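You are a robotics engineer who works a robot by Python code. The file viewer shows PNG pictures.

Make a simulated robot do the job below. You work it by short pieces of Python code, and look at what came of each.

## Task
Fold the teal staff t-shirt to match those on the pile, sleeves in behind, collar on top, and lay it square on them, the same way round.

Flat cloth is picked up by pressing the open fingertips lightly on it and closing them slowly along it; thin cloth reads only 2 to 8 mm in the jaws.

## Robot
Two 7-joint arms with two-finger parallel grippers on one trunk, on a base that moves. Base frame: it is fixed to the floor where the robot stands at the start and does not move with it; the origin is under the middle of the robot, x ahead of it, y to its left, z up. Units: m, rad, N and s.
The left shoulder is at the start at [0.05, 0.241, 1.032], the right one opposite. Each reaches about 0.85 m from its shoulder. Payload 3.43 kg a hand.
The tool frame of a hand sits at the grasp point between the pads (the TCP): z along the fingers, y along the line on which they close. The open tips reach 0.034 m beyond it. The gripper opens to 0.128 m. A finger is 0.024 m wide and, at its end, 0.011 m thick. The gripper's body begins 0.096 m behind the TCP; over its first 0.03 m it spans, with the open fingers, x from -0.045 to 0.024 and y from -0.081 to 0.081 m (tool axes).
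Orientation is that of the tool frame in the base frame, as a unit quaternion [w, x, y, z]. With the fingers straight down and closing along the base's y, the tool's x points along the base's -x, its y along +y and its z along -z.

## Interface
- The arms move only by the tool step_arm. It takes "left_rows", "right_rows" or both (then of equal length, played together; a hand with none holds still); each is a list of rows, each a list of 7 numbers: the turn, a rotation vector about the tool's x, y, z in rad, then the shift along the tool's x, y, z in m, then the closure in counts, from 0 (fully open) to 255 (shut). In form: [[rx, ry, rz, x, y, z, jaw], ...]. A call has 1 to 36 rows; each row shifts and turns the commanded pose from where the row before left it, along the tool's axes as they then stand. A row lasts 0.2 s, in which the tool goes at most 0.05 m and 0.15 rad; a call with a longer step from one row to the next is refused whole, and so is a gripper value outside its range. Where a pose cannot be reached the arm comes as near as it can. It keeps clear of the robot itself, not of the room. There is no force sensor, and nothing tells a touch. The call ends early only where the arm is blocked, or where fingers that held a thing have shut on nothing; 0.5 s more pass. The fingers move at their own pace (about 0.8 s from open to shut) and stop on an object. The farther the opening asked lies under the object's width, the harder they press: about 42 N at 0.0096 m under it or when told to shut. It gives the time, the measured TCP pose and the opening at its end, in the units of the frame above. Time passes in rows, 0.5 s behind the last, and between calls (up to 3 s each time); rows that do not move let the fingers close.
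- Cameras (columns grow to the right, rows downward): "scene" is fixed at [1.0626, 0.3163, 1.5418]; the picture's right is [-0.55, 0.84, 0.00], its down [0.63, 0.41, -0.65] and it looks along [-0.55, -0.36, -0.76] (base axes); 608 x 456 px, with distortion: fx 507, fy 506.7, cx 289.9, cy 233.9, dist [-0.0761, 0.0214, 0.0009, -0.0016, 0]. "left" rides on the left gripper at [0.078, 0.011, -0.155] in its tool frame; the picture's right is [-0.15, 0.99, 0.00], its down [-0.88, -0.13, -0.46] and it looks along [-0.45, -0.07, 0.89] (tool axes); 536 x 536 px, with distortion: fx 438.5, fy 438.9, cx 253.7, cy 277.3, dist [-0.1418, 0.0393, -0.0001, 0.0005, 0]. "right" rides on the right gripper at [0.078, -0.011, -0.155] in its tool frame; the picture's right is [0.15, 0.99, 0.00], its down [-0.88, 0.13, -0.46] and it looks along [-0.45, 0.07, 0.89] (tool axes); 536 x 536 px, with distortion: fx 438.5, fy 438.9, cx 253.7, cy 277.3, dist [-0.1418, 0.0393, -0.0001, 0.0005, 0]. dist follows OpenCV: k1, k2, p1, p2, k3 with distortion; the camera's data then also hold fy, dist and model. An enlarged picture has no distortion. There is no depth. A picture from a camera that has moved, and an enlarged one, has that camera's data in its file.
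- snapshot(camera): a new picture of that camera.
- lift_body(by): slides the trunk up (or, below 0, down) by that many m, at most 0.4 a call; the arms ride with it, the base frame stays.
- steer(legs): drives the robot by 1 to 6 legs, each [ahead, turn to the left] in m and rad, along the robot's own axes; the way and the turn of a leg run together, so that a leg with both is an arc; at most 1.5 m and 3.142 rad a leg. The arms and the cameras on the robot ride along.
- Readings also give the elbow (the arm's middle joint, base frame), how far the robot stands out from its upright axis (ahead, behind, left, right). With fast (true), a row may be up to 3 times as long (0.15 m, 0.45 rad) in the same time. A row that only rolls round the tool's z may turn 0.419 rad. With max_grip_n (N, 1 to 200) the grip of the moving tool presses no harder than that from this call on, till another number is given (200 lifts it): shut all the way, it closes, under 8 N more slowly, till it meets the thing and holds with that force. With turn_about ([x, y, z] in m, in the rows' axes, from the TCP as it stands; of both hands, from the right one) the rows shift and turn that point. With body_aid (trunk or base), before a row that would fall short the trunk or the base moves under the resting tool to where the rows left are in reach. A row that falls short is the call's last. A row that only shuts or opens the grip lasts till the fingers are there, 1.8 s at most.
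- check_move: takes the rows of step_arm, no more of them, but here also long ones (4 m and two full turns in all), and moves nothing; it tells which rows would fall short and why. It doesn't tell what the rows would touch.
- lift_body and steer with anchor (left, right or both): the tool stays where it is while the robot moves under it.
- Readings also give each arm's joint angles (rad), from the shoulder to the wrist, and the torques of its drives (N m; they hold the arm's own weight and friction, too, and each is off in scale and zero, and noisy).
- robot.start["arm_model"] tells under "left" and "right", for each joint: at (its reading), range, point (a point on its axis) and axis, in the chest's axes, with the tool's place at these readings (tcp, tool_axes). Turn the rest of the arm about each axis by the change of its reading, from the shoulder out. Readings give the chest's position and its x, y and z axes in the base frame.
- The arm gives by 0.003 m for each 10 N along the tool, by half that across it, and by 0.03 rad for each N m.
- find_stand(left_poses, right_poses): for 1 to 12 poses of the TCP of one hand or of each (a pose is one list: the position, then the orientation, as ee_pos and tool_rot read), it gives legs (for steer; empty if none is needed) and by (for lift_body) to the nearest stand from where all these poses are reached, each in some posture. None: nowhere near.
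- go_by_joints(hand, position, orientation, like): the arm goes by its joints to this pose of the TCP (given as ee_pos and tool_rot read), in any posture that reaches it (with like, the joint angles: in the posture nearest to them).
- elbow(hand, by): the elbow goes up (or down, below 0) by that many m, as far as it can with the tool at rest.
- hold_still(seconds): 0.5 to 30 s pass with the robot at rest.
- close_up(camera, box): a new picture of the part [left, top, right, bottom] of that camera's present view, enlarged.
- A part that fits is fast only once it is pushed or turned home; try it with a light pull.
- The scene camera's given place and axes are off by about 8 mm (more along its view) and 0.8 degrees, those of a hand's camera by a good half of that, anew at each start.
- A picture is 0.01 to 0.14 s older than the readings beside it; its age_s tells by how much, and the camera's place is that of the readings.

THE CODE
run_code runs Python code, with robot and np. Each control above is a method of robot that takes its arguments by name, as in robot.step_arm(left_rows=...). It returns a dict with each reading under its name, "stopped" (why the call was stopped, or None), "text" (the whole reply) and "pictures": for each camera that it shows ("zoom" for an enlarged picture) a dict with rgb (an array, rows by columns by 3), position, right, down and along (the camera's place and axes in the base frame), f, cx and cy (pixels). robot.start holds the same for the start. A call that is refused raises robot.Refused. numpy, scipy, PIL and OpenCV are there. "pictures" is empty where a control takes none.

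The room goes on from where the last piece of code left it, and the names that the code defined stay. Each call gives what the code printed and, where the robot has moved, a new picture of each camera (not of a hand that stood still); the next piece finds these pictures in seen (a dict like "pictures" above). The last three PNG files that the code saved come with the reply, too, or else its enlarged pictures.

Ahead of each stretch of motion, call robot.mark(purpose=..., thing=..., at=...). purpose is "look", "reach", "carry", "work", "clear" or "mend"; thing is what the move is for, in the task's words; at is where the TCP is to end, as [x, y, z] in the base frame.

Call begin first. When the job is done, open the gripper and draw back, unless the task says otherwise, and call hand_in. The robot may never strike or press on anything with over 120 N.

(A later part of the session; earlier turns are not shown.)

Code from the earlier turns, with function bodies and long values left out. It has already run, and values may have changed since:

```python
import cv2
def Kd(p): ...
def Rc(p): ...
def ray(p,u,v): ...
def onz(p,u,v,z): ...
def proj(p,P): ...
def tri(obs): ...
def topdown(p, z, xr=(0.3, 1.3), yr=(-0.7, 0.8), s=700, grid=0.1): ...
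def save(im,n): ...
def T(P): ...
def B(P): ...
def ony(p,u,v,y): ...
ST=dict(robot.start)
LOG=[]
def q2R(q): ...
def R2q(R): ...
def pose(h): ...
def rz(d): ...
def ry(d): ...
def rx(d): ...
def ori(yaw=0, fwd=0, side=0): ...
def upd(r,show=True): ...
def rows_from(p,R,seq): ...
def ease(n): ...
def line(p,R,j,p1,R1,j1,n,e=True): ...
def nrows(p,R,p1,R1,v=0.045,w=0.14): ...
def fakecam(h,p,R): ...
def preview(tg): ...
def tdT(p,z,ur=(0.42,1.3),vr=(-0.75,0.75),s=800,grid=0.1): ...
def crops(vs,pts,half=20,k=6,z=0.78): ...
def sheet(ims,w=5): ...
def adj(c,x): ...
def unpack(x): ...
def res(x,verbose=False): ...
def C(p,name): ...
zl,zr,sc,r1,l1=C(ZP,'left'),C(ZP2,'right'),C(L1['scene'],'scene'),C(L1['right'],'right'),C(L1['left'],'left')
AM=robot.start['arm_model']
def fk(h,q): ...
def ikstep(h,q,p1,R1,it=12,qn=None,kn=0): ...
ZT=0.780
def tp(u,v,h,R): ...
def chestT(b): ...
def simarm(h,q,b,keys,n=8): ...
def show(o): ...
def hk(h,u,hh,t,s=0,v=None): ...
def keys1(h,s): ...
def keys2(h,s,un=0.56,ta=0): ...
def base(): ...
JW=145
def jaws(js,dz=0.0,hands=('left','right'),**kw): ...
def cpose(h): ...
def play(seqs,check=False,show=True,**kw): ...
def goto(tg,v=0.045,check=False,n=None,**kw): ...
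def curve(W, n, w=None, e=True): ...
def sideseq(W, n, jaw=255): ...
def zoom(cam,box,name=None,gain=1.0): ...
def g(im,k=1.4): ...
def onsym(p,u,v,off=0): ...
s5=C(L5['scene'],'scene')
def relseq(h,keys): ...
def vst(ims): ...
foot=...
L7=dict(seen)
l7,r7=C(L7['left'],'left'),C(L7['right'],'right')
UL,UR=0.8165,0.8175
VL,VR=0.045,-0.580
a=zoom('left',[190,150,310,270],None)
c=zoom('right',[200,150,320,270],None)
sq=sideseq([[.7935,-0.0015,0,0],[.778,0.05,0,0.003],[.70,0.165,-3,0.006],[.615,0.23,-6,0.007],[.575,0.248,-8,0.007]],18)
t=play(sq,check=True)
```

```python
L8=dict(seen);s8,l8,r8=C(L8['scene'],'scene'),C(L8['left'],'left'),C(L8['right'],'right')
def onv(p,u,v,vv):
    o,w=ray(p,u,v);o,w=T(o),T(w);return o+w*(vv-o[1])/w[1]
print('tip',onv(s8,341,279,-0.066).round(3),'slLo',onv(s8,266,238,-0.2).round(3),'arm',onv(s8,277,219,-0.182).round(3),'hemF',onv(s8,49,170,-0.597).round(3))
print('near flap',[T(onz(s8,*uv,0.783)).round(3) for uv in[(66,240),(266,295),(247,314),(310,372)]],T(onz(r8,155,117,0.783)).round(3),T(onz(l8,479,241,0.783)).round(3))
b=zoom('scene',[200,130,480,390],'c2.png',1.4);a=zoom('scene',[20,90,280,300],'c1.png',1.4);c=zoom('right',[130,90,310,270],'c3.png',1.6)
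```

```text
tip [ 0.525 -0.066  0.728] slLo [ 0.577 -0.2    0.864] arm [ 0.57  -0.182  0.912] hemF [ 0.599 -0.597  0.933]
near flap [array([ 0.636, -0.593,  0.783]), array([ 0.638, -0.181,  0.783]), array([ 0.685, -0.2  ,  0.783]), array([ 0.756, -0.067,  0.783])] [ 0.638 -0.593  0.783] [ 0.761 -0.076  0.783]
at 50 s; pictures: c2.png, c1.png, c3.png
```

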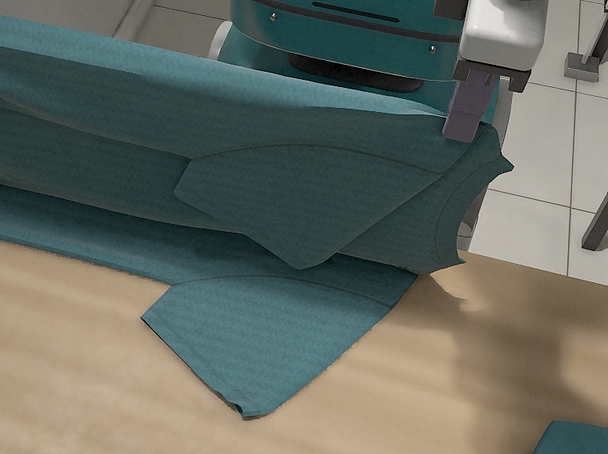

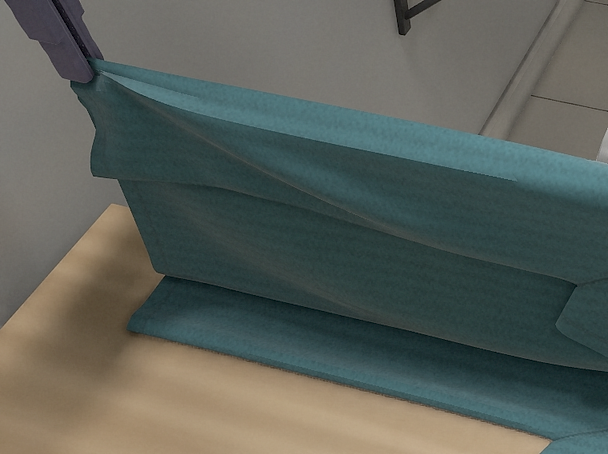

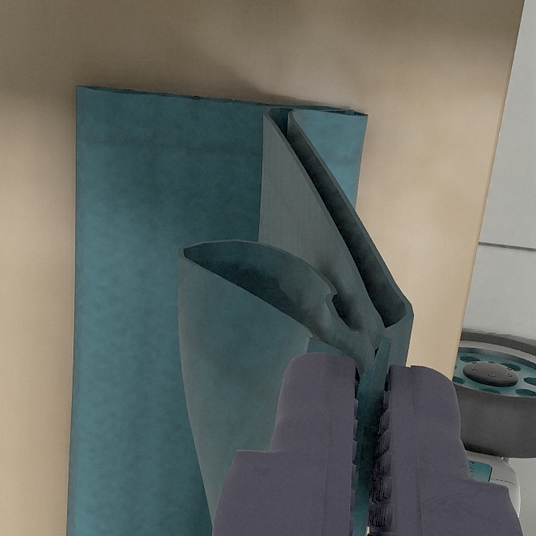

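```python
S_=curve([[.575,0.248,0],[.605,0.222,0.15],[.69,0.135,0.5],[.77,0.048,0.85],[.797,0.016,1]],18,np.array([1,1,0]))
TE={'left':-25,'right':-17}
sq={h:[(*hk(h,u,hh,-8+(TE[h]+8)*k,v=V),255) for u,hh,k in S_] for h,V in(('left',VL+.0035),('right',VR-.0035))}
o=simarm('right',ST['right_joint angles'],base(),[s[:2] for s in sq['right']],n=2);show(o[-3:]);print(min(k['vmin'] for k in o))
t=play(sq,check=True);print(t)
if t.startswith('every') and o[-1]['q'][3]>0.3: r=play(sq)
```

```text
e0.000 vmin-0.58 vmax-0.52 marg0.40 chest0.31 [ 1.32  0.84 -1.58  0.71  1.57 -1.6  -1.71] [ 0.57 -0.52  1.15]
   e0.000 vmin-0.58 vmax-0.50 marg0.41 chest0.30 [ 1.3   0.76 -1.58  0.57  1.57 -1.59 -1.77] [ 0.59 -0.5   1.14]
   e0.000 vmin-0.58 vmax-0.48 marg0.36 chest0.28 [ 1.29  0.67 -1.58  0.4   1.57 -1.58 -1.85] [ 0.6  -0.48  1.13]
-0.6168049720986747
every row is in reach
t 53.9 stopped None
left tcpT [0.8122 0.0482 0.8266] open 0.0043 elbowT [0.67  0.194 1.144] q [1.405, 0.115, -1.911, 0.723, 1.976, -1.574, -0.995]
right tcpT [ 0.8077 -0.5833  0.8285] open 0.0042 elbowT [ 0.604 -0.482  1.13 ] q [1.281, 0.67, -1.508, 0.401, 1.51, -1.599, -1.848]
baseT [ 0.312 -0.06 ] -0.7 chest z 1.2016 out [0.65, 0.28, 0.33, 0.62]
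cmd-meas {'left': array([-0.0008,  0.0003,  0.0002]), 'right': array([-0.0008, -0.0002,  0.    ])}
at 54 s; pictures: scene, right, left
```

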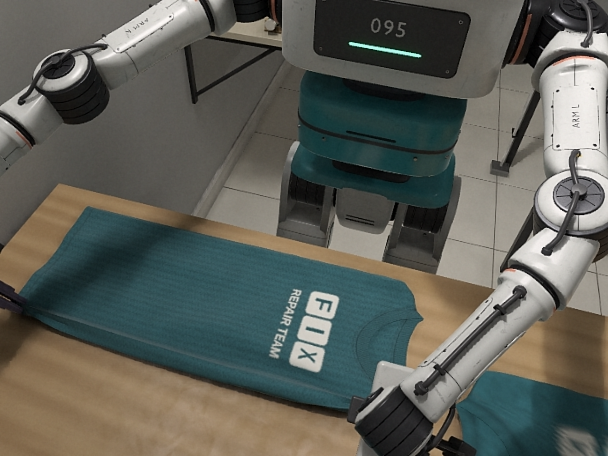

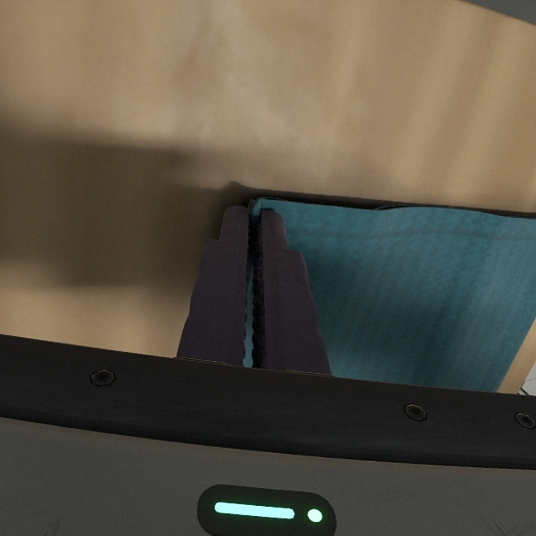

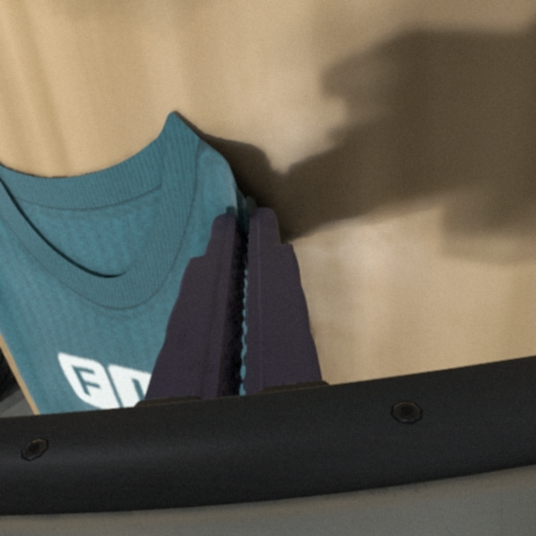

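```python
L9=dict(seen);s9=C(L9['scene'],'scene')
save(tdT(s9,0.789,ur=(0.48,0.95),vr=(-0.7,0.3),s=1100,grid=0.05),'td1.png')
b=zoom('scene',[0,190,220,410],None);a=zoom('scene',[190,240,410,456],None);save(vst([g(b['rgb']),g(a['rgb'])]),'c1.png')
c=zoom('right',[210,110,470,370],'c3.png',1.6)
```

```text
at 54 s; pictures: td1.png, c1.png, c3.png
```

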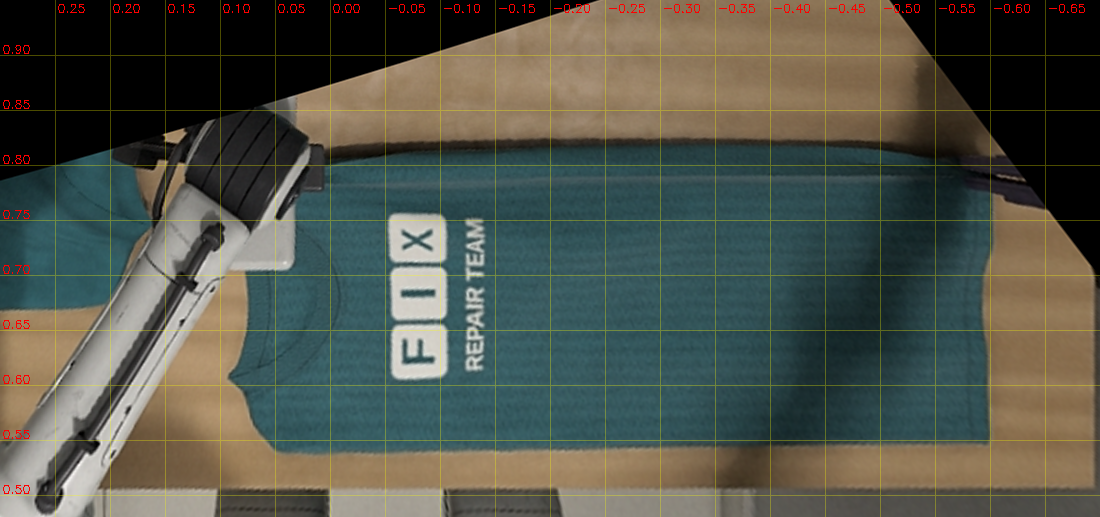

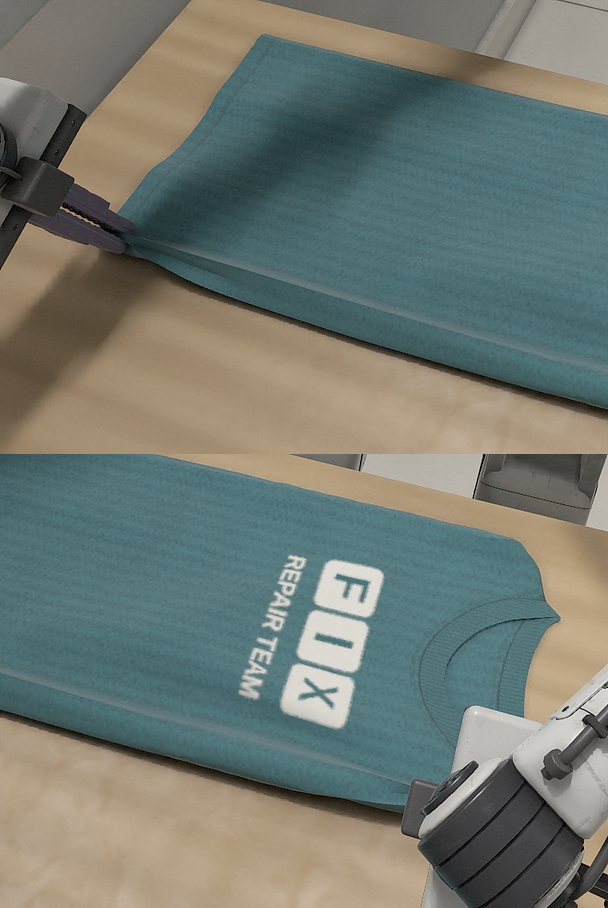

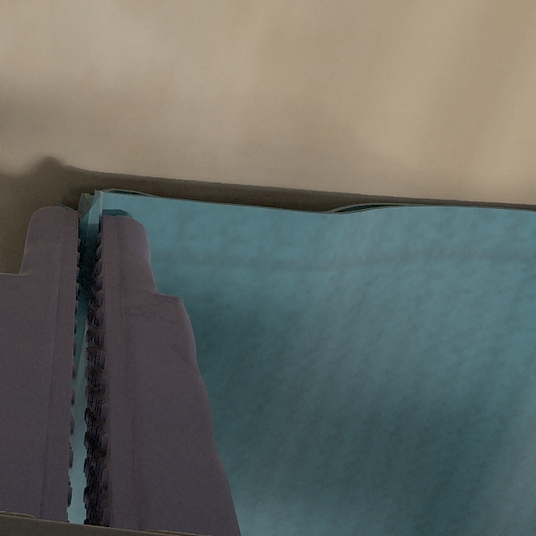

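```python
def bar(u,v,hh,phi,a,fL=0,fR=0,lean=0):
    d=rz(phi)@np.array([a,0,0]);RL=ori(phi,fL,-lean);RR=ori(180+phi,fR,-lean)
    return {'left':(tp(u-d[0],v-d[1],hh,RL),RL),'right':(tp(u+d[0],v+d[1],hh,RR),RR)}
def segd(a,b,c,d):
    s=np.linspace(0,1,12)[:,None];P=a+(b-a)*s;Q=c+(d-c)*s
    return np.linalg.norm(P[:,None]-Q[None],axis=2).min()
def sim2(q,b,seq):
    c,Rb=chestT(b);q=dict(q);out=[]
    for ps in seq:
        o={};L={}
        for h in q:
            q[h],e,pts=ikstep(h,q[h],Rb.T@(ps[h][0]-c),Rb.T@ps[h][1]);rg=np.array(AM[h]['range'])
            tcp=Rb.T@(ps[h][0]-c);R=Rb.T@ps[h][1];cam=tcp+R@np.array([0.085,0,-0.16])
            L[h]=[(pts[1],pts[3]),(pts[3],pts[5]),(pts[5],tcp-0.1*R[:,2])]
            box=lambda X:np.linalg.norm(np.maximum(np.abs(X-[0.02,0,0.08])-[0.16,0.18,0.16],0))
            ch=min([box(pts[3]+(pts[5]-pts[3])*s) for s in(0,.33,.66,1)]+[box(cam)+0.025])
            o[h]=dict(e=e,q=q[h].copy(),marg=min((q[h]-rg[:,0]).min(),(rg[:,1]-q[h]).min()),ch=ch,el=T(Rb@pts[3]+c))
        o['d']=min(segd(*x,*y) for x in L['left'] for y in L['right']);out.append(o)
    return q,out
def summ(name,out):
    print(name,'d%.3f'%min(o['d'] for o in out),*['| %s e%.3f marg%.2f q4min%.2f ch%.2f'%(h[0],max(o[h]['e'] for o in out),min(o[h]['marg'] for o in out),min(o[h]['q'][3] for o in out),min(o[h]['ch'] for o in out))+' '+str(out[-1][h]['q'].round(1)) for h in('left','right')],'Rv%.2f Lv%.2f'%(min(o['right']['el'][1] for o in out),max(o['left']['el'][1] for o in out)))
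def lin(a,b,n):
    a,b=np.array(a,float),np.array(b,float);return [bar(*(a+(b-a)*s)) for s in np.arange(1,n+1)/n]
def join(p0,p1,n):
    s={h:line(*p0[h],0,*p1[h],0,n,False) for h in p0};return [{h:s[h][i][:2] for h in s} for i in range(n)]
A=0.105;b0=base();q0={h:np.array(ST[h+'_joint angles']) for h in('left','right')}
up={'left':hk('left',.79,.08,-10,v=VL),'right':hk('right',.79,.08,-8,v=VR)}
BK=0.11
q1,o=sim2(q0,b0,join({h:cpose(h) for h in q0},up,4)+join(up,bar(.682+BK,-.265,.07,0,A),12));summ('appr',o)
b1=(b0[0]-BK,*b0[1:])
q2,o=sim2(q1,b1,lin([.682,-.265,.07,0,A],[.682,-.265,0,0,A],3));summ('down',o)
q3,o=sim2(q2,b1,lin([.682,-.265,0,0,A],[.682,0.03,.37,0,A],12));summ('lift',o)
q4,o=sim2(q3,b1,lin([.682,0.03,.37,0,A],[.66,-0.04,.42,-90,A],12));summ('turn',o)
for bu,bv,bh,f in[(0.34,0.30,0,15),(0.34,0.33,0,15),(0.34,0.33,-8,12),(0.34,0.36,-8,15),(0.34,0.30,0,20)]:
    b2=(bu,bv,bh,b0[3]);print(b2,f)
    c,Rb=chestT(b2);p0={h:(Rb@fk(h,q4[h])[0]+c,Rb@fk(h,q4[h])[1]) for h in q4}
    q5,o=sim2(q4,b2,join(p0,bar(.828,.15,.39,-180,A,f,f,20),12));summ(' turn2',o)
    q6,o=sim2(q5,b2,lin([.828,.15,.39,-180,A,f,f,20],[.828,.495,.05,-180,A,f,f,15],12));summ(' lay',o)
```

```text
appr d0.115 | l e0.021 marg0.01 q4min0.95 ch0.14 [ 1.3 -0.4 -1.5  1.   1.3 -1.6  1.5] | r e0.000 marg0.41 q4min0.65 ch0.23 [ 1.4  0.5 -1.5  1.1  1.4 -1.5 -2.5] Rv-0.56 Lv0.27
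down d0.117 | l e0.036 marg0.01 q4min0.95 ch0.13 [ 1.1 -0.4 -1.5  1.   1.1 -1.5  1.4] | r e0.000 marg0.43 q4min0.97 ch0.22 [ 1.3  0.4 -1.5  1.   1.4 -1.4 -2.6] Rv-0.42 Lv0.04
lift d0.109 | l e0.000 marg0.03 q4min1.08 ch0.13 [ 1.9  0.5 -1.2  1.8  2.  -2.   1.5] | r e0.086 marg0.11 q4min0.32 ch0.15 [ 1.9 -0.3 -1.5  0.3  1.6 -1.8 -2.5] Rv-0.40 Lv0.30
turn d0.172 | l e0.000 marg0.00 q4min1.36 ch0.13 [ 2.   0.4 -1.4  1.4  2.  -2.  -0.5] | r e0.070 marg0.11 q4min0.32 ch0.13 [ 2.5  0.2 -2.1  1.3  2.5 -1.6 -0.7] Rv-0.36 Lv0.32
(0.34, 0.3, 0, np.float64(1.2016)) 15
 turn2 d0.147 | l e0.000 marg0.04 q4min0.51 ch0.14 [ 1.9 -0.3 -1.3  0.5  1.6 -1.5 -2.2] | r e0.000 marg0.01 q4min1.36 ch0.04 [ 3.   0.2 -2.4  1.9  2.4 -1.3  0.9] Rv-0.01 Lv0.64
 lay d0.152 | l e0.000 marg0.29 q4min0.80 ch0.16 [ 1.3  0.7 -1.5  1.4  1.4 -1.  -2.4] | r e0.074 marg0.03 q4min1.26 ch0.02 [ 1.4 -0.4 -1.8  1.3  1.2 -1.6  1.6] Rv0.05 Lv0.74
(0.34, 0.33, 0, np.float64(1.2016)) 15
 turn2 d0.147 | l e0.016 marg0.04 q4min0.50 ch0.14 [ 1.9 -0.3 -1.3  0.5  1.6 -1.5 -2.2] | r e0.000 marg0.00 q4min1.37 ch0.06 [ 3.   0.2 -2.4  2.   2.4 -1.3  0.9] Rv0.01 Lv0.67
 lay d0.153 | l e0.000 marg0.16 q4min0.63 ch0.15 [ 1.3  0.7 -1.6  1.4  1.4 -1.  -2.3] | r e0.040 marg0.03 q4min1.25 ch0.02 [ 1.2 -0.4 -1.6  1.2  0.9 -1.8  1.6] Rv0.05 Lv0.75
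(0.34, 0.33, -8, np.float64(1.2016)) 12
 turn2 d0.158 | l e0.000 marg0.04 q4min0.57 ch0.15 [ 1.9 -0.2 -1.3  0.6  1.7 -1.5 -2.2] | r e0.000 marg0.02 q4min1.35 ch0.04 [ 2.9  0.  -2.4  1.8  2.5 -1.3  0.7] Rv-0.00 Lv0.62
 lay d0.165 | l e0.000 marg0.40 q4min0.84 ch0.17 [ 1.3  0.9 -1.5  1.5  1.4 -1.  -2.3] | r e0.082 marg0.00 q4min1.29 ch0.01 [ 1.3 -0.4 -1.7  1.3  1.1 -1.8  1.5] Rv0.10 Lv0.76
(0.34, 0.36, -8, np.float64(1.2016)) 15
 turn2 d0.157 | l e0.000 marg0.04 q4min0.46 ch0.14 [ 1.9 -0.3 -1.4  0.5  1.6 -1.5 -2.2] | r e0.000 marg0.01 q4min1.36 ch0.05 [ 3.   0.2 -2.4  1.9  2.4 -1.2  0.8] Rv0.02 Lv0.65
 lay d0.171 | l e0.000 marg0.32 q4min0.79 ch0.16 [ 1.3  0.8 -1.6  1.6  1.4 -1.  -2.2] | r e0.048 marg0.00 q4min1.30 ch0.01 [ 1.3 -0.4 -1.8  1.3  1.1 -1.7  1.6] Rv0.09 Lv0.78
(0.34, 0.3, 0, np.float64(1.2016)) 20
 turn2 d0.147 | l e0.000 marg0.04 q4min0.76 ch0.15 [ 1.9 -0.2 -1.4  0.8  1.6 -1.4 -2.1] | r e0.000 marg0.01 q4min1.37 ch0.05 [ 3.   0.2 -2.3  2.   2.3 -1.3  1.1] Rv-0.02 Lv0.64
 lay d0.161 | l e0.000 marg0.35 q4min0.97 ch0.17 [ 1.3  0.8 -1.6  1.5  1.3 -0.9 -2.3] | r e0.060 marg0.00 q4min1.25 ch0.02 [ 1.2 -0.4 -1.7  1.3  0.9 -1.8  1.6] Rv0.04 Lv0.75
at 54 s; pictures: none, as the robot has not moved
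```

```python
import itertools
def gmargin(h,b,tip,fwd,lean):
    z=rx(-lean)@ry(-fwd)@np.array([0,0,-1.]);w=np.array([tip[0],tip[1],ZT+tip[2]])-0.27*z
    d=rz(-b[2])@(w-np.array([b[0],b[1],b[3]]));s=1 if h=='left' else -1
    x,lat,dz=d[0]-0.05,0.241-s*d[1],d[2];rho=np.hypot(x,dz)
    m1=0.608-np.sqrt(rho**2+lat**2)
    m2=0.30-np.hypot(rho-0.287,lat-0.12) if lat>0.12+0 and lat/rho>0.42 else 1
    m3=d[0]-0.27
    return min(m1,m2,m3)
A=0.10;res_=[]
for opt in('i','ii'):
    far,near=('left','right') if opt=='i' else ('right','left')
    for fmax in(10,15,20):
      for le in(5,15):
        best=(-9,)
        for psi in range(-30,41,5):
            um=0.465-(0.09*np.cos(np.radians(psi))+0.19*abs(np.sin(np.radians(psi))))
            for bu,bv in itertools.product((um,um-0.03,um-0.06),np.arange(0.2,0.52,0.02)):
                b=(bu,bv,psi,1.2)
                m=min(gmargin(far,b,(.828+A,.15,.37),fmax,35),gmargin(far,b,(.828+A,.495,.05),fmax,le),
                      max(min(gmargin(near,b,(.828-A,.15,.37),f,35),gmargin(near,b,(.828-A,.495,.05),f,le)) for f in(0,fmax)))
                if m>best[0]: best=(round(m,3),np.round(b,3))
        print(opt,fmax,le,best)
print('grasp')
for opt in('i','ii'):
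    far,near=('right','left') if opt=='i' else ('left','right')
    for bu in(0.312,0.28,0.25,0.22):
        print(opt,bu,[(psi,round(min(gmargin(far,(bu,-0.06,psi,1.2),(.682+A,-.265,0),0,0),gmargin(near,(bu,-0.06,psi,1.2),(.682-A,-.265,0),0,0)),3)) for psi in(0,-10,-15,-20,-30)])
```

```text
i 10 5 (np.float64(0.021), array([0.375, 0.36 , 0.   , 1.2  ]))
i 10 15 (np.float64(0.006), array([ 0.359,  0.42 , -5.   ,  1.2  ]))
i 15 5 (np.float64(0.033), array([0.375, 0.38 , 0.   , 1.2  ]))
i 15 15 (np.float64(0.013), array([0.375, 0.4  , 0.   , 1.2  ]))
i 20 5 (np.float64(0.038), array([0.375, 0.38 , 0.   , 1.2  ]))
i 20 15 (np.float64(0.014), array([ 0.359,  0.44 , -5.   ,  1.2  ]))
ii 10 5 (np.float64(0.033), array([0.359, 0.42 , 5.   , 1.2  ]))
ii 10 15 (np.float64(0.013), array([0.359, 0.44 , 5.   , 1.2  ]))
ii 15 5 (np.float64(0.037), array([0.375, 0.44 , 0.   , 1.2  ]))
ii 15 15 (np.float64(0.017), array([0.375, 0.46 , 0.   , 1.2  ]))
ii 20 5 (np.float64(0.043), array([0.359, 0.4  , 5.   , 1.2  ]))
ii 20 15 (np.float64(0.024), array([0.359, 0.42 , 5.   , 1.2  ]))
grasp
i 0.312 [(0, np.float64(-0.027)), (-10, np.float64(0.024)), (-15, np.float64(0.044)), (-20, np.float64(0.054)), (-30, np.float64(0.035))]
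i 0.28 [(0, np.float64(-0.026)), (-10, np.float64(0.028)), (-15, np.float64(0.055)), (-20, np.float64(0.049)), (-30, np.float64(0.004))]
i 0.25 [(0, np.float64(-0.028)), (-10, np.float64(0.028)), (-15, np.float64(0.04)), (-20, np.float64(0.02)), (-30, np.float64(-0.024))]
i 0.22 [(0, np.float64(-0.031)), (-10, np.float64(0.026)), (-15, np.float64(0.011)), (-20, np.float64(-0.009)), (-30, np.float64(-0.053))]
ii 0.312 [(0, np.float64(-0.063)), (-10, np.float64(-0.005)), (-15, np.float64(0.023)), (-20, np.float64(0.049)), (-30, np.float64(0.066))]
ii 0.28 [(0, np.float64(-0.077)), (-10, np.float64(-0.02)), (-15, np.float64(0.007)), (-20, np.float64(0.031)), (-30, np.float64(0.071))]
ii 0.25 [(0, np.float64(-0.092)), (-10, np.float64(-0.036)), (-15, np.float64(-0.01)), (-20, np.float64(0.011)), (-30, np.float64(0.052))]
ii 0.22 [(0, np.float64(-0.109)), (-10, np.float64(-0.054)), (-15, np.float64(-0.03)), (-20, np.float64(-0.01)), (-30, np.float64(0.032))]
at 54 s; pictures: none, as the robot has not moved
```

```python
def inchest(c,r):
    A_=np.array(r['chest axes']).T;p=np.array(r['chest position']);c=dict(c);c['position']=A_.T@(c['position']-p)+np.array([0,0,p[2]*0])
    for k in('right','down','along'): c[k]=A_.T@c[k]
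    return c
rA=[x for x in LOG if abs(x['time']-2.5)<0.1][0];rB=[x for x in LOG if abs(x['time']-31.6)<0.1][0];rC=LOG[-1]
cA,cB,cC=inchest(sc,rA),inchest(s5,rB),inchest(s9,rC)
ims=[cv2.resize(g(c['rgb'][0:290,260:520],1.4),None,fx=2,fy=2,interpolation=cv2.INTER_CUBIC) for c in(sc,s5,s9)]
save(np.hstack(ims),'c1.png')
save(cv2.resize(g(L8['left']['rgb'][0:420,0:300],1.5),None,fx=2,fy=2,interpolation=cv2.INTER_CUBIC),'c2.png')
```

```text
at 54 s; pictures: c1.png, c2.png
```

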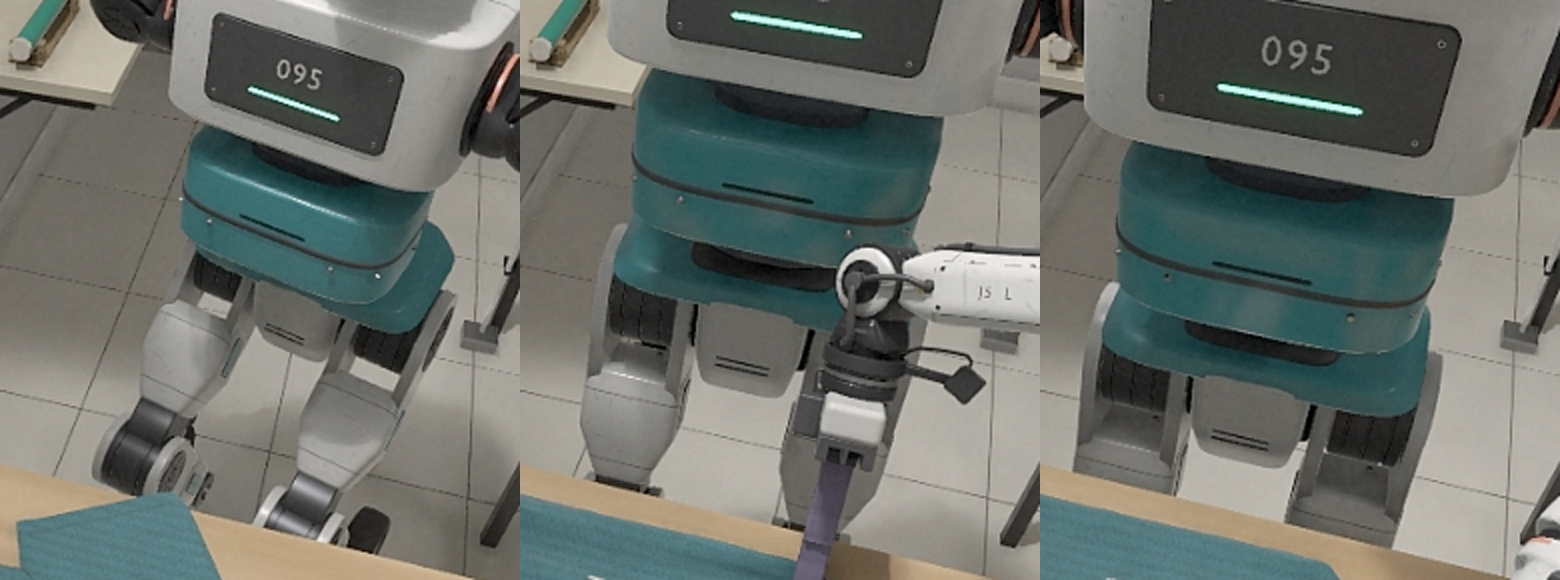

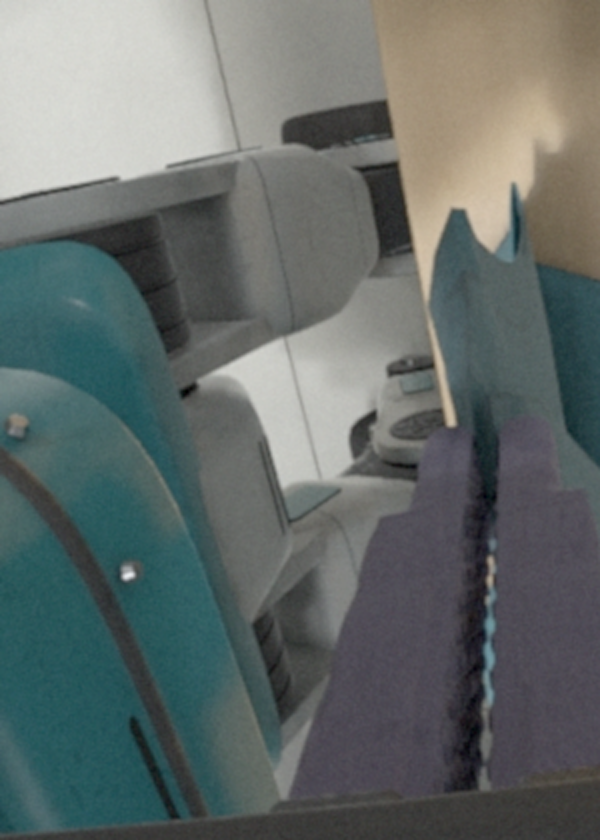

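```python
def px(k,x,y): return (260+(x-520*k-0.5)/2,(y-0.5)/2)
for n,o in dict(barL=[(250,89),(733,16),(1220,88)],barR=[(339,119),(861,35),(1361,112)],screwR=[(216,92),(679,26),(1161,98)],pelR=[(209,214),(681,199),(1167,276)],pelL=[(330,269),(848,232),(1350,316)],ventR=[(264,330),(714,366),(1211,439)],ventL=[(300,345),(767,376),(1268,450)]).items():
    X,e=tri([(c,*px(k,*uv)) for k,(c,uv) in enumerate(zip((cA,cB,cC),o))]);print(n,X.round(3),e)
c8=inchest(l8,[x for x in LOG if abs(x['time']-48.0)<0.1][0])
print('cam',c8['position'].round(3))
def ony2(c,u,v,y):
    o,w=ray(c,u,v);return (o+w*(y-o[1])/w[1]).round(3)
def onz2(c,u,v,z):
    o,w=ray(c,u,v);return (o+w*(z-o[2])/w[2]).round(3)
for z in(-0.42,-0.5,-0.6,-0.7): print(z,onz2(c8,137,130,z),onz2(c8,187,110,z),onz2(c8,92,165,z))
print('thigh seam',tri([(c8,137,130),(cB,*px(1,630,463))]), 'hip',tri([(c8,40,122),(cC,*px(2,1415,412))]))
```

```text
barL [ 0.155 -0.048 -0.016] [0.0003, 0.0008, 0.001]
barR [ 0.152  0.049 -0.016] [0.0008, 0.0002, 0.0007]
screwR [ 0.139 -0.092 -0.04 ] [0.0009, 0.0007, 0.0005]
pelR [ 0.153 -0.075 -0.187] [0.004, 0.0034, 0.0006]
pelL [ 0.139  0.076 -0.2  ] [0.0009, 0.0004, 0.0008]
ventR [ 0.089 -0.022 -0.415] [0.0362, 0.0207, 0.0155]
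ventL [ 0.097  0.036 -0.404] [0.0339, 0.0202, 0.0137]
cam [0.301 0.182 0.006]
-0.42 [ 0.115  0.136 -0.42 ] [ 0.17   0.148 -0.42 ] [ 0.055  0.108 -0.42 ]
-0.5 [ 0.08   0.128 -0.5  ] [ 0.145  0.141 -0.5  ] [ 0.009  0.094 -0.5  ]
-0.6 [ 0.036  0.117 -0.6  ] [ 0.114  0.133 -0.6  ] [-0.049  0.076 -0.6  ]
-0.7 [-0.008  0.106 -0.7  ] [ 0.084  0.125 -0.7  ] [-0.107  0.059 -0.7  ]
thigh seam (array([ 0.00744519, -0.01257533, -0.71137604]), [0.119, 0.119]) hip (array([ 0.03058865,  0.16327572, -0.38896081]), [0.0012, 0.0012])
at 54 s; pictures: none, as the robot has not moved
```

```python
def sim2(q,b,seq):
    c,Rb=chestT(b);q=dict(q);out=[]
    for ps in seq:
        o={};L={}
        for h in q:
            q[h],e,pts=ikstep(h,q[h],Rb.T@(ps[h][0]-c),Rb.T@ps[h][1]);rg=np.array(AM[h]['range'])
            tcp=Rb.T@(ps[h][0]-c);R=Rb.T@ps[h][1];cam=tcp+R@np.array([0.085,0,-0.16])
            L[h]=[(pts[1],pts[3]),(pts[3],pts[5]),(pts[5],tcp-0.1*R[:,2])]
            box=lambda X:np.linalg.norm(np.maximum(np.abs(X-[0.0,0,-0.05])-[0.155,0.16,0.19],0))
            ch=min([box(pts[3]+(pts[5]-pts[3])*s)-0.05 for s in(0,.33,.66,1)]+[box(cam)-0.022])
            o[h]=dict(e=e,q=q[h].copy(),marg=min((q[h]-rg[:,0]).min(),(rg[:,1]-q[h]).min()),ch=ch,el=T(Rb@pts[3]+c))
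        o['d']=min(segd(*x,*y) for x in L['left'] for y in L['right']);out.append(o)
    return q,out
def rebase(ps,bfrom,bto):
    c0,R0_=chestT(bfrom);c1,R1_=chestT(bto);M=R1_@R0_.T
    return {h:(c1+M@(p-c0),M@R) for h,(p,R) in ps.items()}
def whole(opt,b1,b2,fL,fR,le,A=0.10):
    p0,p1=(0,-180) if opt=='i' else(-180,0)
    q,o=sim2(q0,b0,join({h:cpose(h) for h in q0},up,4)+join(up,rebase(bar(.682,-.265,.07,p0,A),b1,b0),12));summ(' appr',o)
    q,o=sim2(q,b1,lin([.682,-.265,.07,p0,A],[.682,-.265,0,p0,A],3));summ(' down',o)
    q,o=sim2(q,b1,lin([.682,-.265,0,p0,A,0,0,0],[.682,-0.10,.2,p0,A,0,0,-8],6)+lin([.682,-0.10,.2,p0,A,0,0,-8],[.69,-0.12,.39,p0,A,0,0,-8],6));summ(' lift',o)
    carry=rebase(bar(.45,0,.42,-90,A),(0,0,0,1.2),(*b1[:3],1.2))
    q,o=sim2(q,b1,join(bar(.69,-0.12,.39,p0,A,0,0,-8),carry,12));summ(' turn',o)
    q,o=sim2(q,b2,join(rebase(carry,b1,b2),bar(.828,.15,.39,p1,A,fL,fR,33),12));summ(' turn2',o)
    q,o=sim2(q,b2,lin([.828,.15,.39,p1,A,fL,fR,33],[.828,.495,.05,p1,A,fL,fR,le],12));summ(' lay',o)
z=b0[3]
print('i');whole('i',(0.27,-0.055,-15,z),(0.36,0.38,0,z),15,8,8)
print('ii');whole('ii',(0.28,-0.055,-25,z),(0.355,0.42,5,z),8,15,10)
```

```text
i
 appr d0.112 | l e0.000 marg0.16 q4min0.95 ch0.10 [ 1.8 -0.2 -2.   1.5  1.8 -1.1  1.9] | r e0.000 marg0.41 q4min0.65 ch0.19 [ 1.4  0.2 -1.5  1.2  1.4 -1.5 -2.5] Rv-0.56 Lv0.27
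 down d0.109 | l e0.000 marg0.11 q4min1.37 ch0.10 [ 1.6 -0.3 -2.1  1.4  1.7 -1.   1.9] | r e0.000 marg0.47 q4min1.04 ch0.18 [ 1.3  0.2 -1.6  1.   1.4 -1.4 -2.5] Rv-0.43 Lv-0.00
 lift d0.098 | l e0.000 marg0.19 q4min1.52 ch0.06 [ 2.3  0.2 -1.7  1.6  2.3 -1.7  1.7] | r e0.000 marg0.09 q4min0.49 ch0.12 [ 1.9 -0.2 -1.2  0.5  1.7 -1.9 -2.6] Rv-0.41 Lv0.15
 turn d0.114 | l e0.000 marg0.01 q4min1.35 ch0.08 [ 2.   0.4 -1.4  1.3  2.  -2.  -0.5] | r e0.000 marg0.01 q4min0.66 ch0.13 [ 2.   0.4 -1.4  1.3  2.  -2.  -0.5] Rv-0.46 Lv0.19
 turn2 d0.124 | l e0.000 marg0.06 q4min0.70 ch0.13 [ 1.8 -0.3 -1.3  0.7  1.6 -1.3 -2.1] | r e0.000 marg0.00 q4min1.44 ch0.08 [ 2.4  0.5 -1.8  2.   2.  -2.   1.2] Rv0.00 Lv0.70
 lay d0.134 | l e0.000 marg0.25 q4min0.89 ch0.14 [ 1.4  0.5 -1.7  1.5  1.3 -1.1 -2.1] | r e0.000 marg0.05 q4min1.39 ch0.08 [ 1.7 -0.3 -2.   1.4  1.7 -1.3  1.7] Rv0.03 Lv0.77
ii
 appr d0.195 | l e0.000 marg0.49 q4min0.95 ch0.17 [ 1.6  0.1 -1.9  1.1  1.7 -1.3 -1.7] | r e0.000 marg0.40 q4min0.65 ch0.11 [ 1.3  0.5 -1.5  2.   1.3 -1.6  1.1] Rv-0.57 Lv0.27
 down d0.193 | l e0.000 marg0.44 q4min0.95 ch0.16 [ 1.4  0.  -1.9  0.9  1.7 -1.2 -1.8] | r e0.000 marg0.44 q4min1.89 ch0.11 [ 1.1  0.4 -1.6  1.9  1.1 -1.5  1. ] Rv-0.52 Lv0.01
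 lift d0.188 | l e0.000 marg0.06 q4min1.12 ch0.18 [ 2.1  0.4 -1.7  1.2  2.  -1.9 -1.9] | r e0.000 marg0.03 q4min1.58 ch0.05 [ 1.8 -0.  -1.   1.6  1.9 -2.   1.3] Rv-0.50 Lv0.16
 turn d0.169 | l e0.000 marg0.07 q4min1.20 ch0.17 [ 2.3  0.4 -1.8  1.3  2.2 -1.8 -0.6] | r e0.000 marg0.00 q4min1.35 ch0.08 [ 2.   0.4 -1.4  1.3  1.9 -2.  -0.5] Rv-0.49 Lv0.13
 turn2 d0.105 | l e0.000 marg0.11 q4min1.26 ch0.07 [ 2.4 -0.3 -1.9  1.3  2.6 -0.8  1.3] | r e0.000 marg0.01 q4min1.23 ch0.17 [ 2.2  0.5 -2.   1.4  1.5 -1.9 -2.4] Rv0.07 Lv0.76
 lay d0.116 | l e0.000 marg0.01 q4min1.39 ch0.07 [ 2.1  0.1 -2.5  2.1  1.5 -0.4  1.8] | r e0.000 marg0.17 q4min0.85 ch0.14 [ 1.5 -0.2 -2.   0.9  1.5 -1.3 -1.9] Rv0.08 Lv0.70
at 54 s; pictures: none, as the robot has not moved
```

```python
import time
b1=(0.28,-0.055,-25,z)
qc={'left':np.array([2.3,0.4,-1.8,1.3,2.2,-1.8,-0.6]),'right':np.array([2.,0.4,-1.4,1.3,1.9,-2.,-0.5])}
def evalii(bu,bv,psi,fL,fR,le,l0,A=0.108,verbose=False):
    b2=(bu,bv,psi,z);carry=rebase(bar(.45,0,.42,-90,A),(0,0,0,1.2),(*b2[:3],1.2))
    q,o1=sim2(qc,b2,[carry]+join(carry,bar(.828,.15,.39,0,A,fL,fR,l0),6))
    q,o2=sim2(q,b2,lin([.828,.15,.39,0,A,fL,fR,l0],[.828,.495,.05,0,A,fL,fR,le],5));o=o1+o2
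    if verbose: summ(' turn2',o1);summ(' lay',o2)
    H=('left','right')
    return min(min(k['d'] for k in o)-0.12,min(k[h]['ch'] for k in o for h in H)-0.02,0.1*(min(k[h]['q'][3] for k in o for h in H)-0.4),0.1*(min(k[h]['q'][1] for k in o for h in H)+0.42),0.1-50*max(k[h]['e'] for k in o for h in H))
rng=np.random.default_rng(0);t0=time.time();cand=[]
while time.time()-t0<40:
    psi=rng.uniform(0,30);um=0.465-max(0.09*np.cos(np.radians(psi))+0.06*np.sin(np.radians(psi)),0.05*np.cos(np.radians(psi))+0.2*np.sin(np.radians(psi)))
    x=[um-rng.uniform(0,0.03),0.44-psi*0.005+rng.uniform(-0.05,0.05),psi,rng.uniform(0,20),rng.uniform(5,22),rng.uniform(5,15),rng.uniform(28,42)]
    cand.append((evalii(*x),np.round(x,3)))
cand.sort(key=lambda c:-c[0]);print(len(cand))
np.set_printoptions(suppress=True)
for c in cand[:10]: print(round(c[0],3),c[1])
evalii(*cand[0][1],verbose=True)
```

```text
1289
0.023 [ 0.315  0.313 22.666 16.354 21.085  6.569 38.198]
0.023 [ 0.326  0.323 20.906 15.675 18.143  8.598 40.909]
0.022 [ 0.33   0.271 25.05  11.357 17.66   5.015 32.41 ]
0.021 [ 0.356  0.337 17.144  7.215 13.346  8.211 34.05 ]
0.021 [ 0.317  0.318 22.365 16.742 18.81   6.186 37.364]
0.021 [ 0.324  0.333 20.758 15.493 15.549  6.755 39.648]
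0.02 [ 0.342  0.343 17.449 11.039 10.219  7.177 36.246]
0.02 [ 0.343  0.335 15.634 10.923 11.955  5.018 40.142]
0.02 [ 0.319  0.315 24.599 16.077 19.663 10.442 40.533]
0.019 [ 0.326  0.354 19.03  13.954  8.297  5.786 41.34 ]
 turn2 d0.143 | l e0.000 marg0.21 q4min1.36 ch0.05 [ 2.4 -0.2 -1.8  1.5  2.6 -0.6  1.1] | r e0.000 marg0.01 q4min1.29 ch0.18 [ 2.3  0.6 -2.2  1.6  1.5 -1.9 -2.2] Rv0.04 Lv0.73
 lay d0.162 | l e0.000 marg0.05 q4min1.66 ch0.07 [ 2.   0.  -2.5  1.9  1.5 -0.4  1.4] | r e0.000 marg0.23 q4min0.79 ch0.16 [ 1.5 -0.1 -2.   0.8  1.5 -1.2 -1.8] Rv0.08 Lv0.67
at 54 s; pictures: none, as the robot has not moved
```

```python
A=0.108;JW2=128;b1=(0.28,-0.053,-25,z)
pre=rebase(bar(.682,-.265,.075,-180,A),b1,b0)
sq={}
for h,V in(('left',VL+.0035),('right',VR-.0035)):
    te=TE[h]
    s=[(*hk(h,u,hh,te*k,v=V),j) for u,hh,k,j in[(.797,.0165,1,220),(.797,.018,1,208),(.797,.020,1,202),(.798,.025,.95,197),(.799,.038,.85,190),(.798,.058,.7,180),(.795,.078,.5,170)]]
    s+=line(*s[-1],*pre[h],JW2,15)
    sq[h]=s
q,o=sim2(q0,b0,[{h:sq[h][i][:2] for h in sq} for i in range(len(sq['left']))]);summ('rel',o)
t=play(sq,check=True);print(t)
if t.startswith('every'):
    robot.mark(purpose='reach',thing='teal staff t-shirt, both side edges at mid-length',at=[float(x) for x in bar(.682,-.265,0,-180,A)['left'][0]])
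    r=play(sq)
```

```text
rel d0.208 | l e0.000 marg0.43 q4min0.73 ch0.17 [ 1.6  0.1 -1.9  1.   1.7 -1.3 -1.8] | r e0.000 marg0.37 q4min0.41 ch0.10 [ 1.3  0.5 -1.5  2.   1.3 -1.6  1.1] Rv-0.57 Lv0.27
every row is in reach
t 59.7 stopped None
left tcpT [ 0.8659 -0.0426  0.8888] open 0.0643 elbowT [0.676 0.179 1.196] q [1.566, 0.068, -1.864, 1.007, 1.726, -1.325, -1.787]
right tcpT [ 0.6692 -0.1319  0.8894] open 0.0634 elbowT [ 0.634 -0.43   1.129] q [1.304, 0.48, -1.55, 2.007, 1.316, -1.578, 1.089]
baseT [ 0.312 -0.06 ] -0.7 chest z 1.203 out [0.65, 0.28, 0.31, 0.42]
cmd-meas {'left': array([-0.0009,  0.0001,  0.0002]), 'right': array([-0.0009,  0.0001, -0.0004])}
at 60 s; pictures: scene, right, left
```

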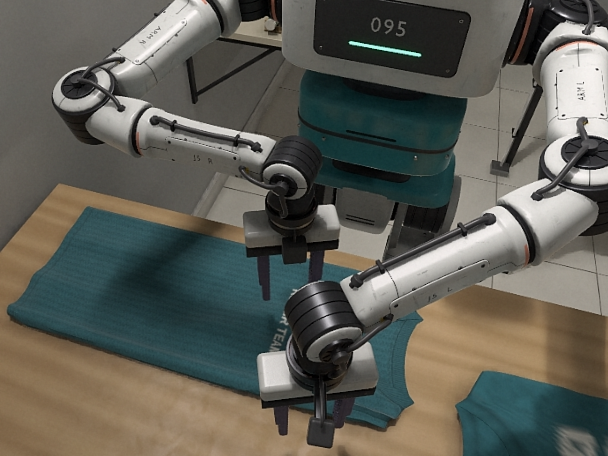

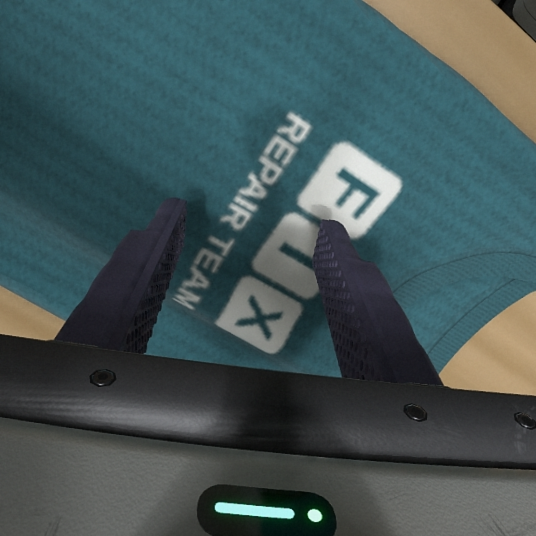

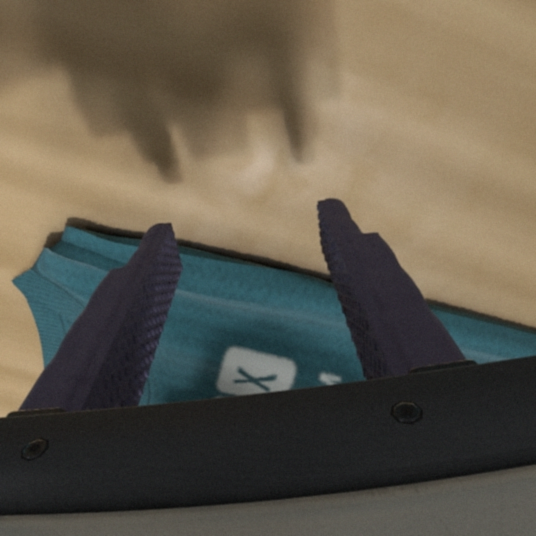

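```python
L10=dict(seen);s10,l10,r10=[C(L10[k],k) for k in('scene','left','right')]
save(vst([tdT(s10,0.789,ur=(0.48,0.92),vr=(-0.7,0.3),s=1100,grid=0.05),tdT(l10,0.789,ur=(0.7,0.92),vr=(-0.7,0.3),s=1100,grid=0.05)]),'td1.png')
a=zoom('left',[0,180,180,360],'c1.png',1.3);b=zoom('scene',[330,370,430,445],'c2.png',1.4)
```

```text
at 60 s; pictures: td1.png, c1.png, c2.png
```

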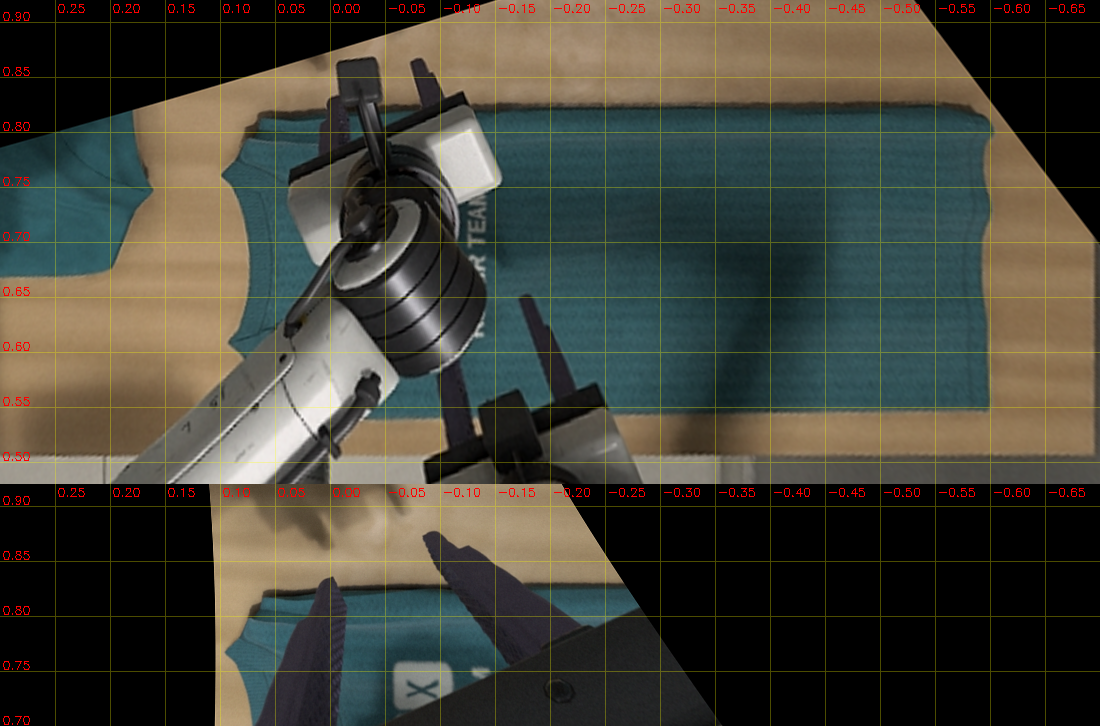

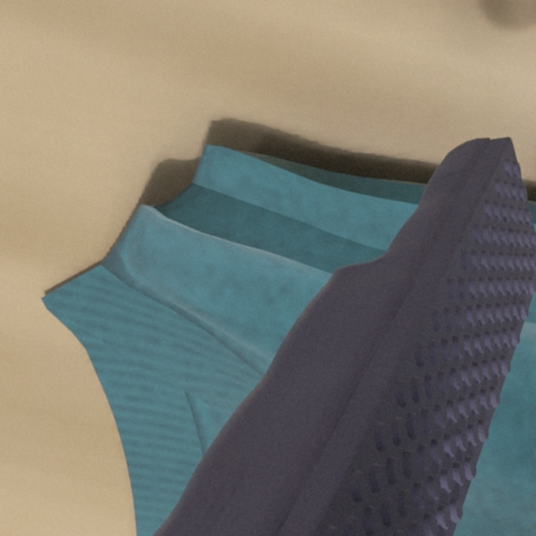

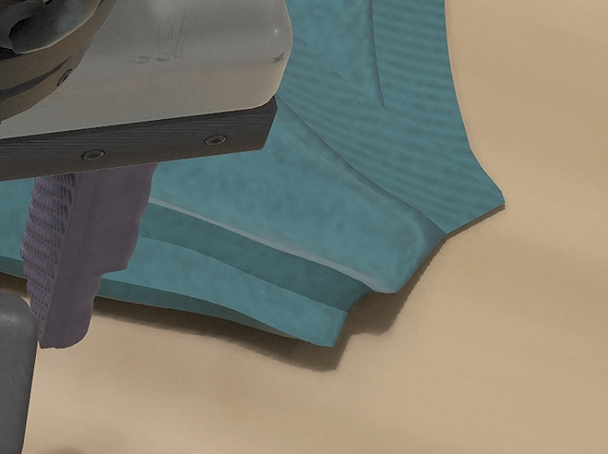

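```python
bb=base()
r=upd(robot.steer(legs=[[-0.033,float(np.radians(-25-bb[2]))]]));CMD={}
VM=-0.268;UC=0.684;A=0.109
if not r['stopped']:
    tg={h:(*p,JW2) for h,p in bar(UC,VM,.032,-180,A).items()}
    t=goto(tg,n=4,check=True);print(t)
    if t.startswith('every'): r=goto(tg,n=4)
```

```text
t 61.7 stopped None
left tcpT [ 0.7916 -0.265   0.8888] open 0.0643 elbowT [0.709 0.015 1.196] q [1.566, 0.066, -1.862, 1.005, 1.724, -1.325, -1.787]
right tcpT [ 0.5754 -0.265   0.8892] open 0.0634 elbowT [ 0.42  -0.523  1.128] q [1.304, 0.48, -1.55, 2.007, 1.316, -1.578, 1.089]
baseT [ 0.282 -0.05 ] -24.8 chest z 1.203 out [0.65, 0.28, 0.31, 0.42]
every row is in reach
t 62.8 stopped None
left tcpT [ 0.7929 -0.2682  0.8458] open 0.0643 elbowT [0.702 0.005 1.168] q [1.477, 0.028, -1.873, 0.916, 1.682, -1.274, -1.822]
right tcpT [ 0.5753 -0.2678  0.846 ] open 0.0634 elbowT [ 0.413 -0.519  1.107] q [1.229, 0.482, -1.606, 1.96, 1.22, -1.51, 1.059]
baseT [ 0.282 -0.05 ] -24.8 chest z 1.203 out [0.65, 0.28, 0.3, 0.42]
cmd-meas {'left': array([0.0001, 0.0002, 0.0002]), 'right': array([-0.0003, -0.0002,  0.    ])}
at 63 s; pictures: scene, right, left
```

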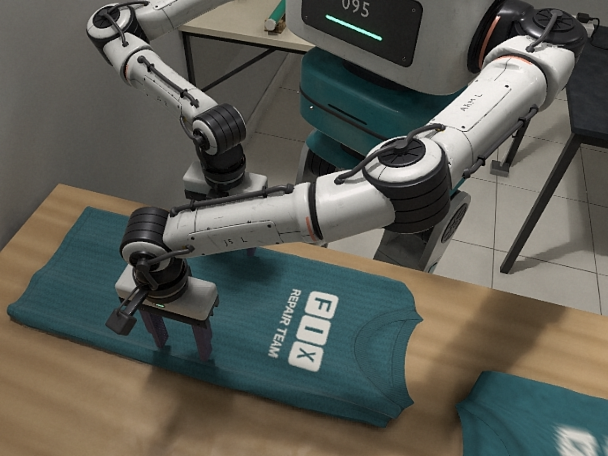

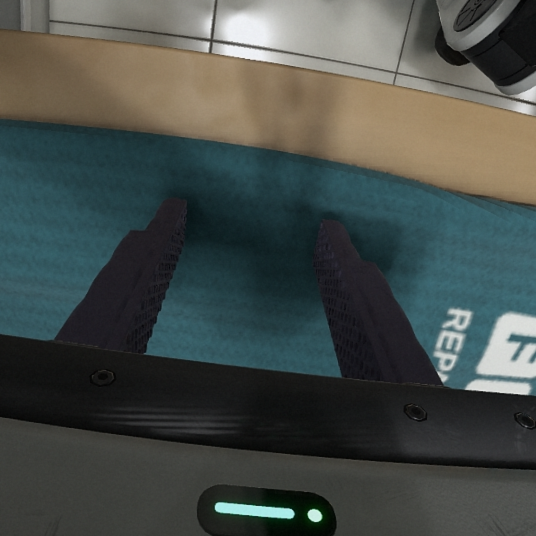

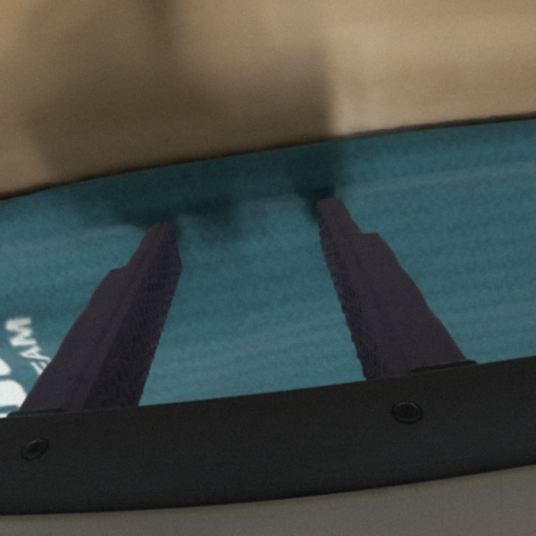

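```python
L11=dict(seen);s11,l11,r11=[C(L11[k],k) for k in('scene','left','right')]
foot(L11,0.786)
save(vst([tdT(s11,0.788,ur=(0.48,0.92),vr=(-0.7,0.3),s=1100,grid=0.05),tdT(l11,0.788,ur=(0.7,0.9),vr=(-0.7,0.3),s=1100,grid=0.05),tdT(r11,0.788,ur=(0.48,0.68),vr=(-0.7,0.3),s=1100,grid=0.05)]),'td1.png')
print('far edge',T(onz(l11,250,155,0.788)).round(4),'near edge',T(onz(r11,260,148,0.788)).round(4))
```

```text
far edge [ 0.8236 -0.2753  0.788 ] near edge [ 0.5391 -0.2686  0.788 ]
at 63 s; pictures: c1.png, td1.png
```

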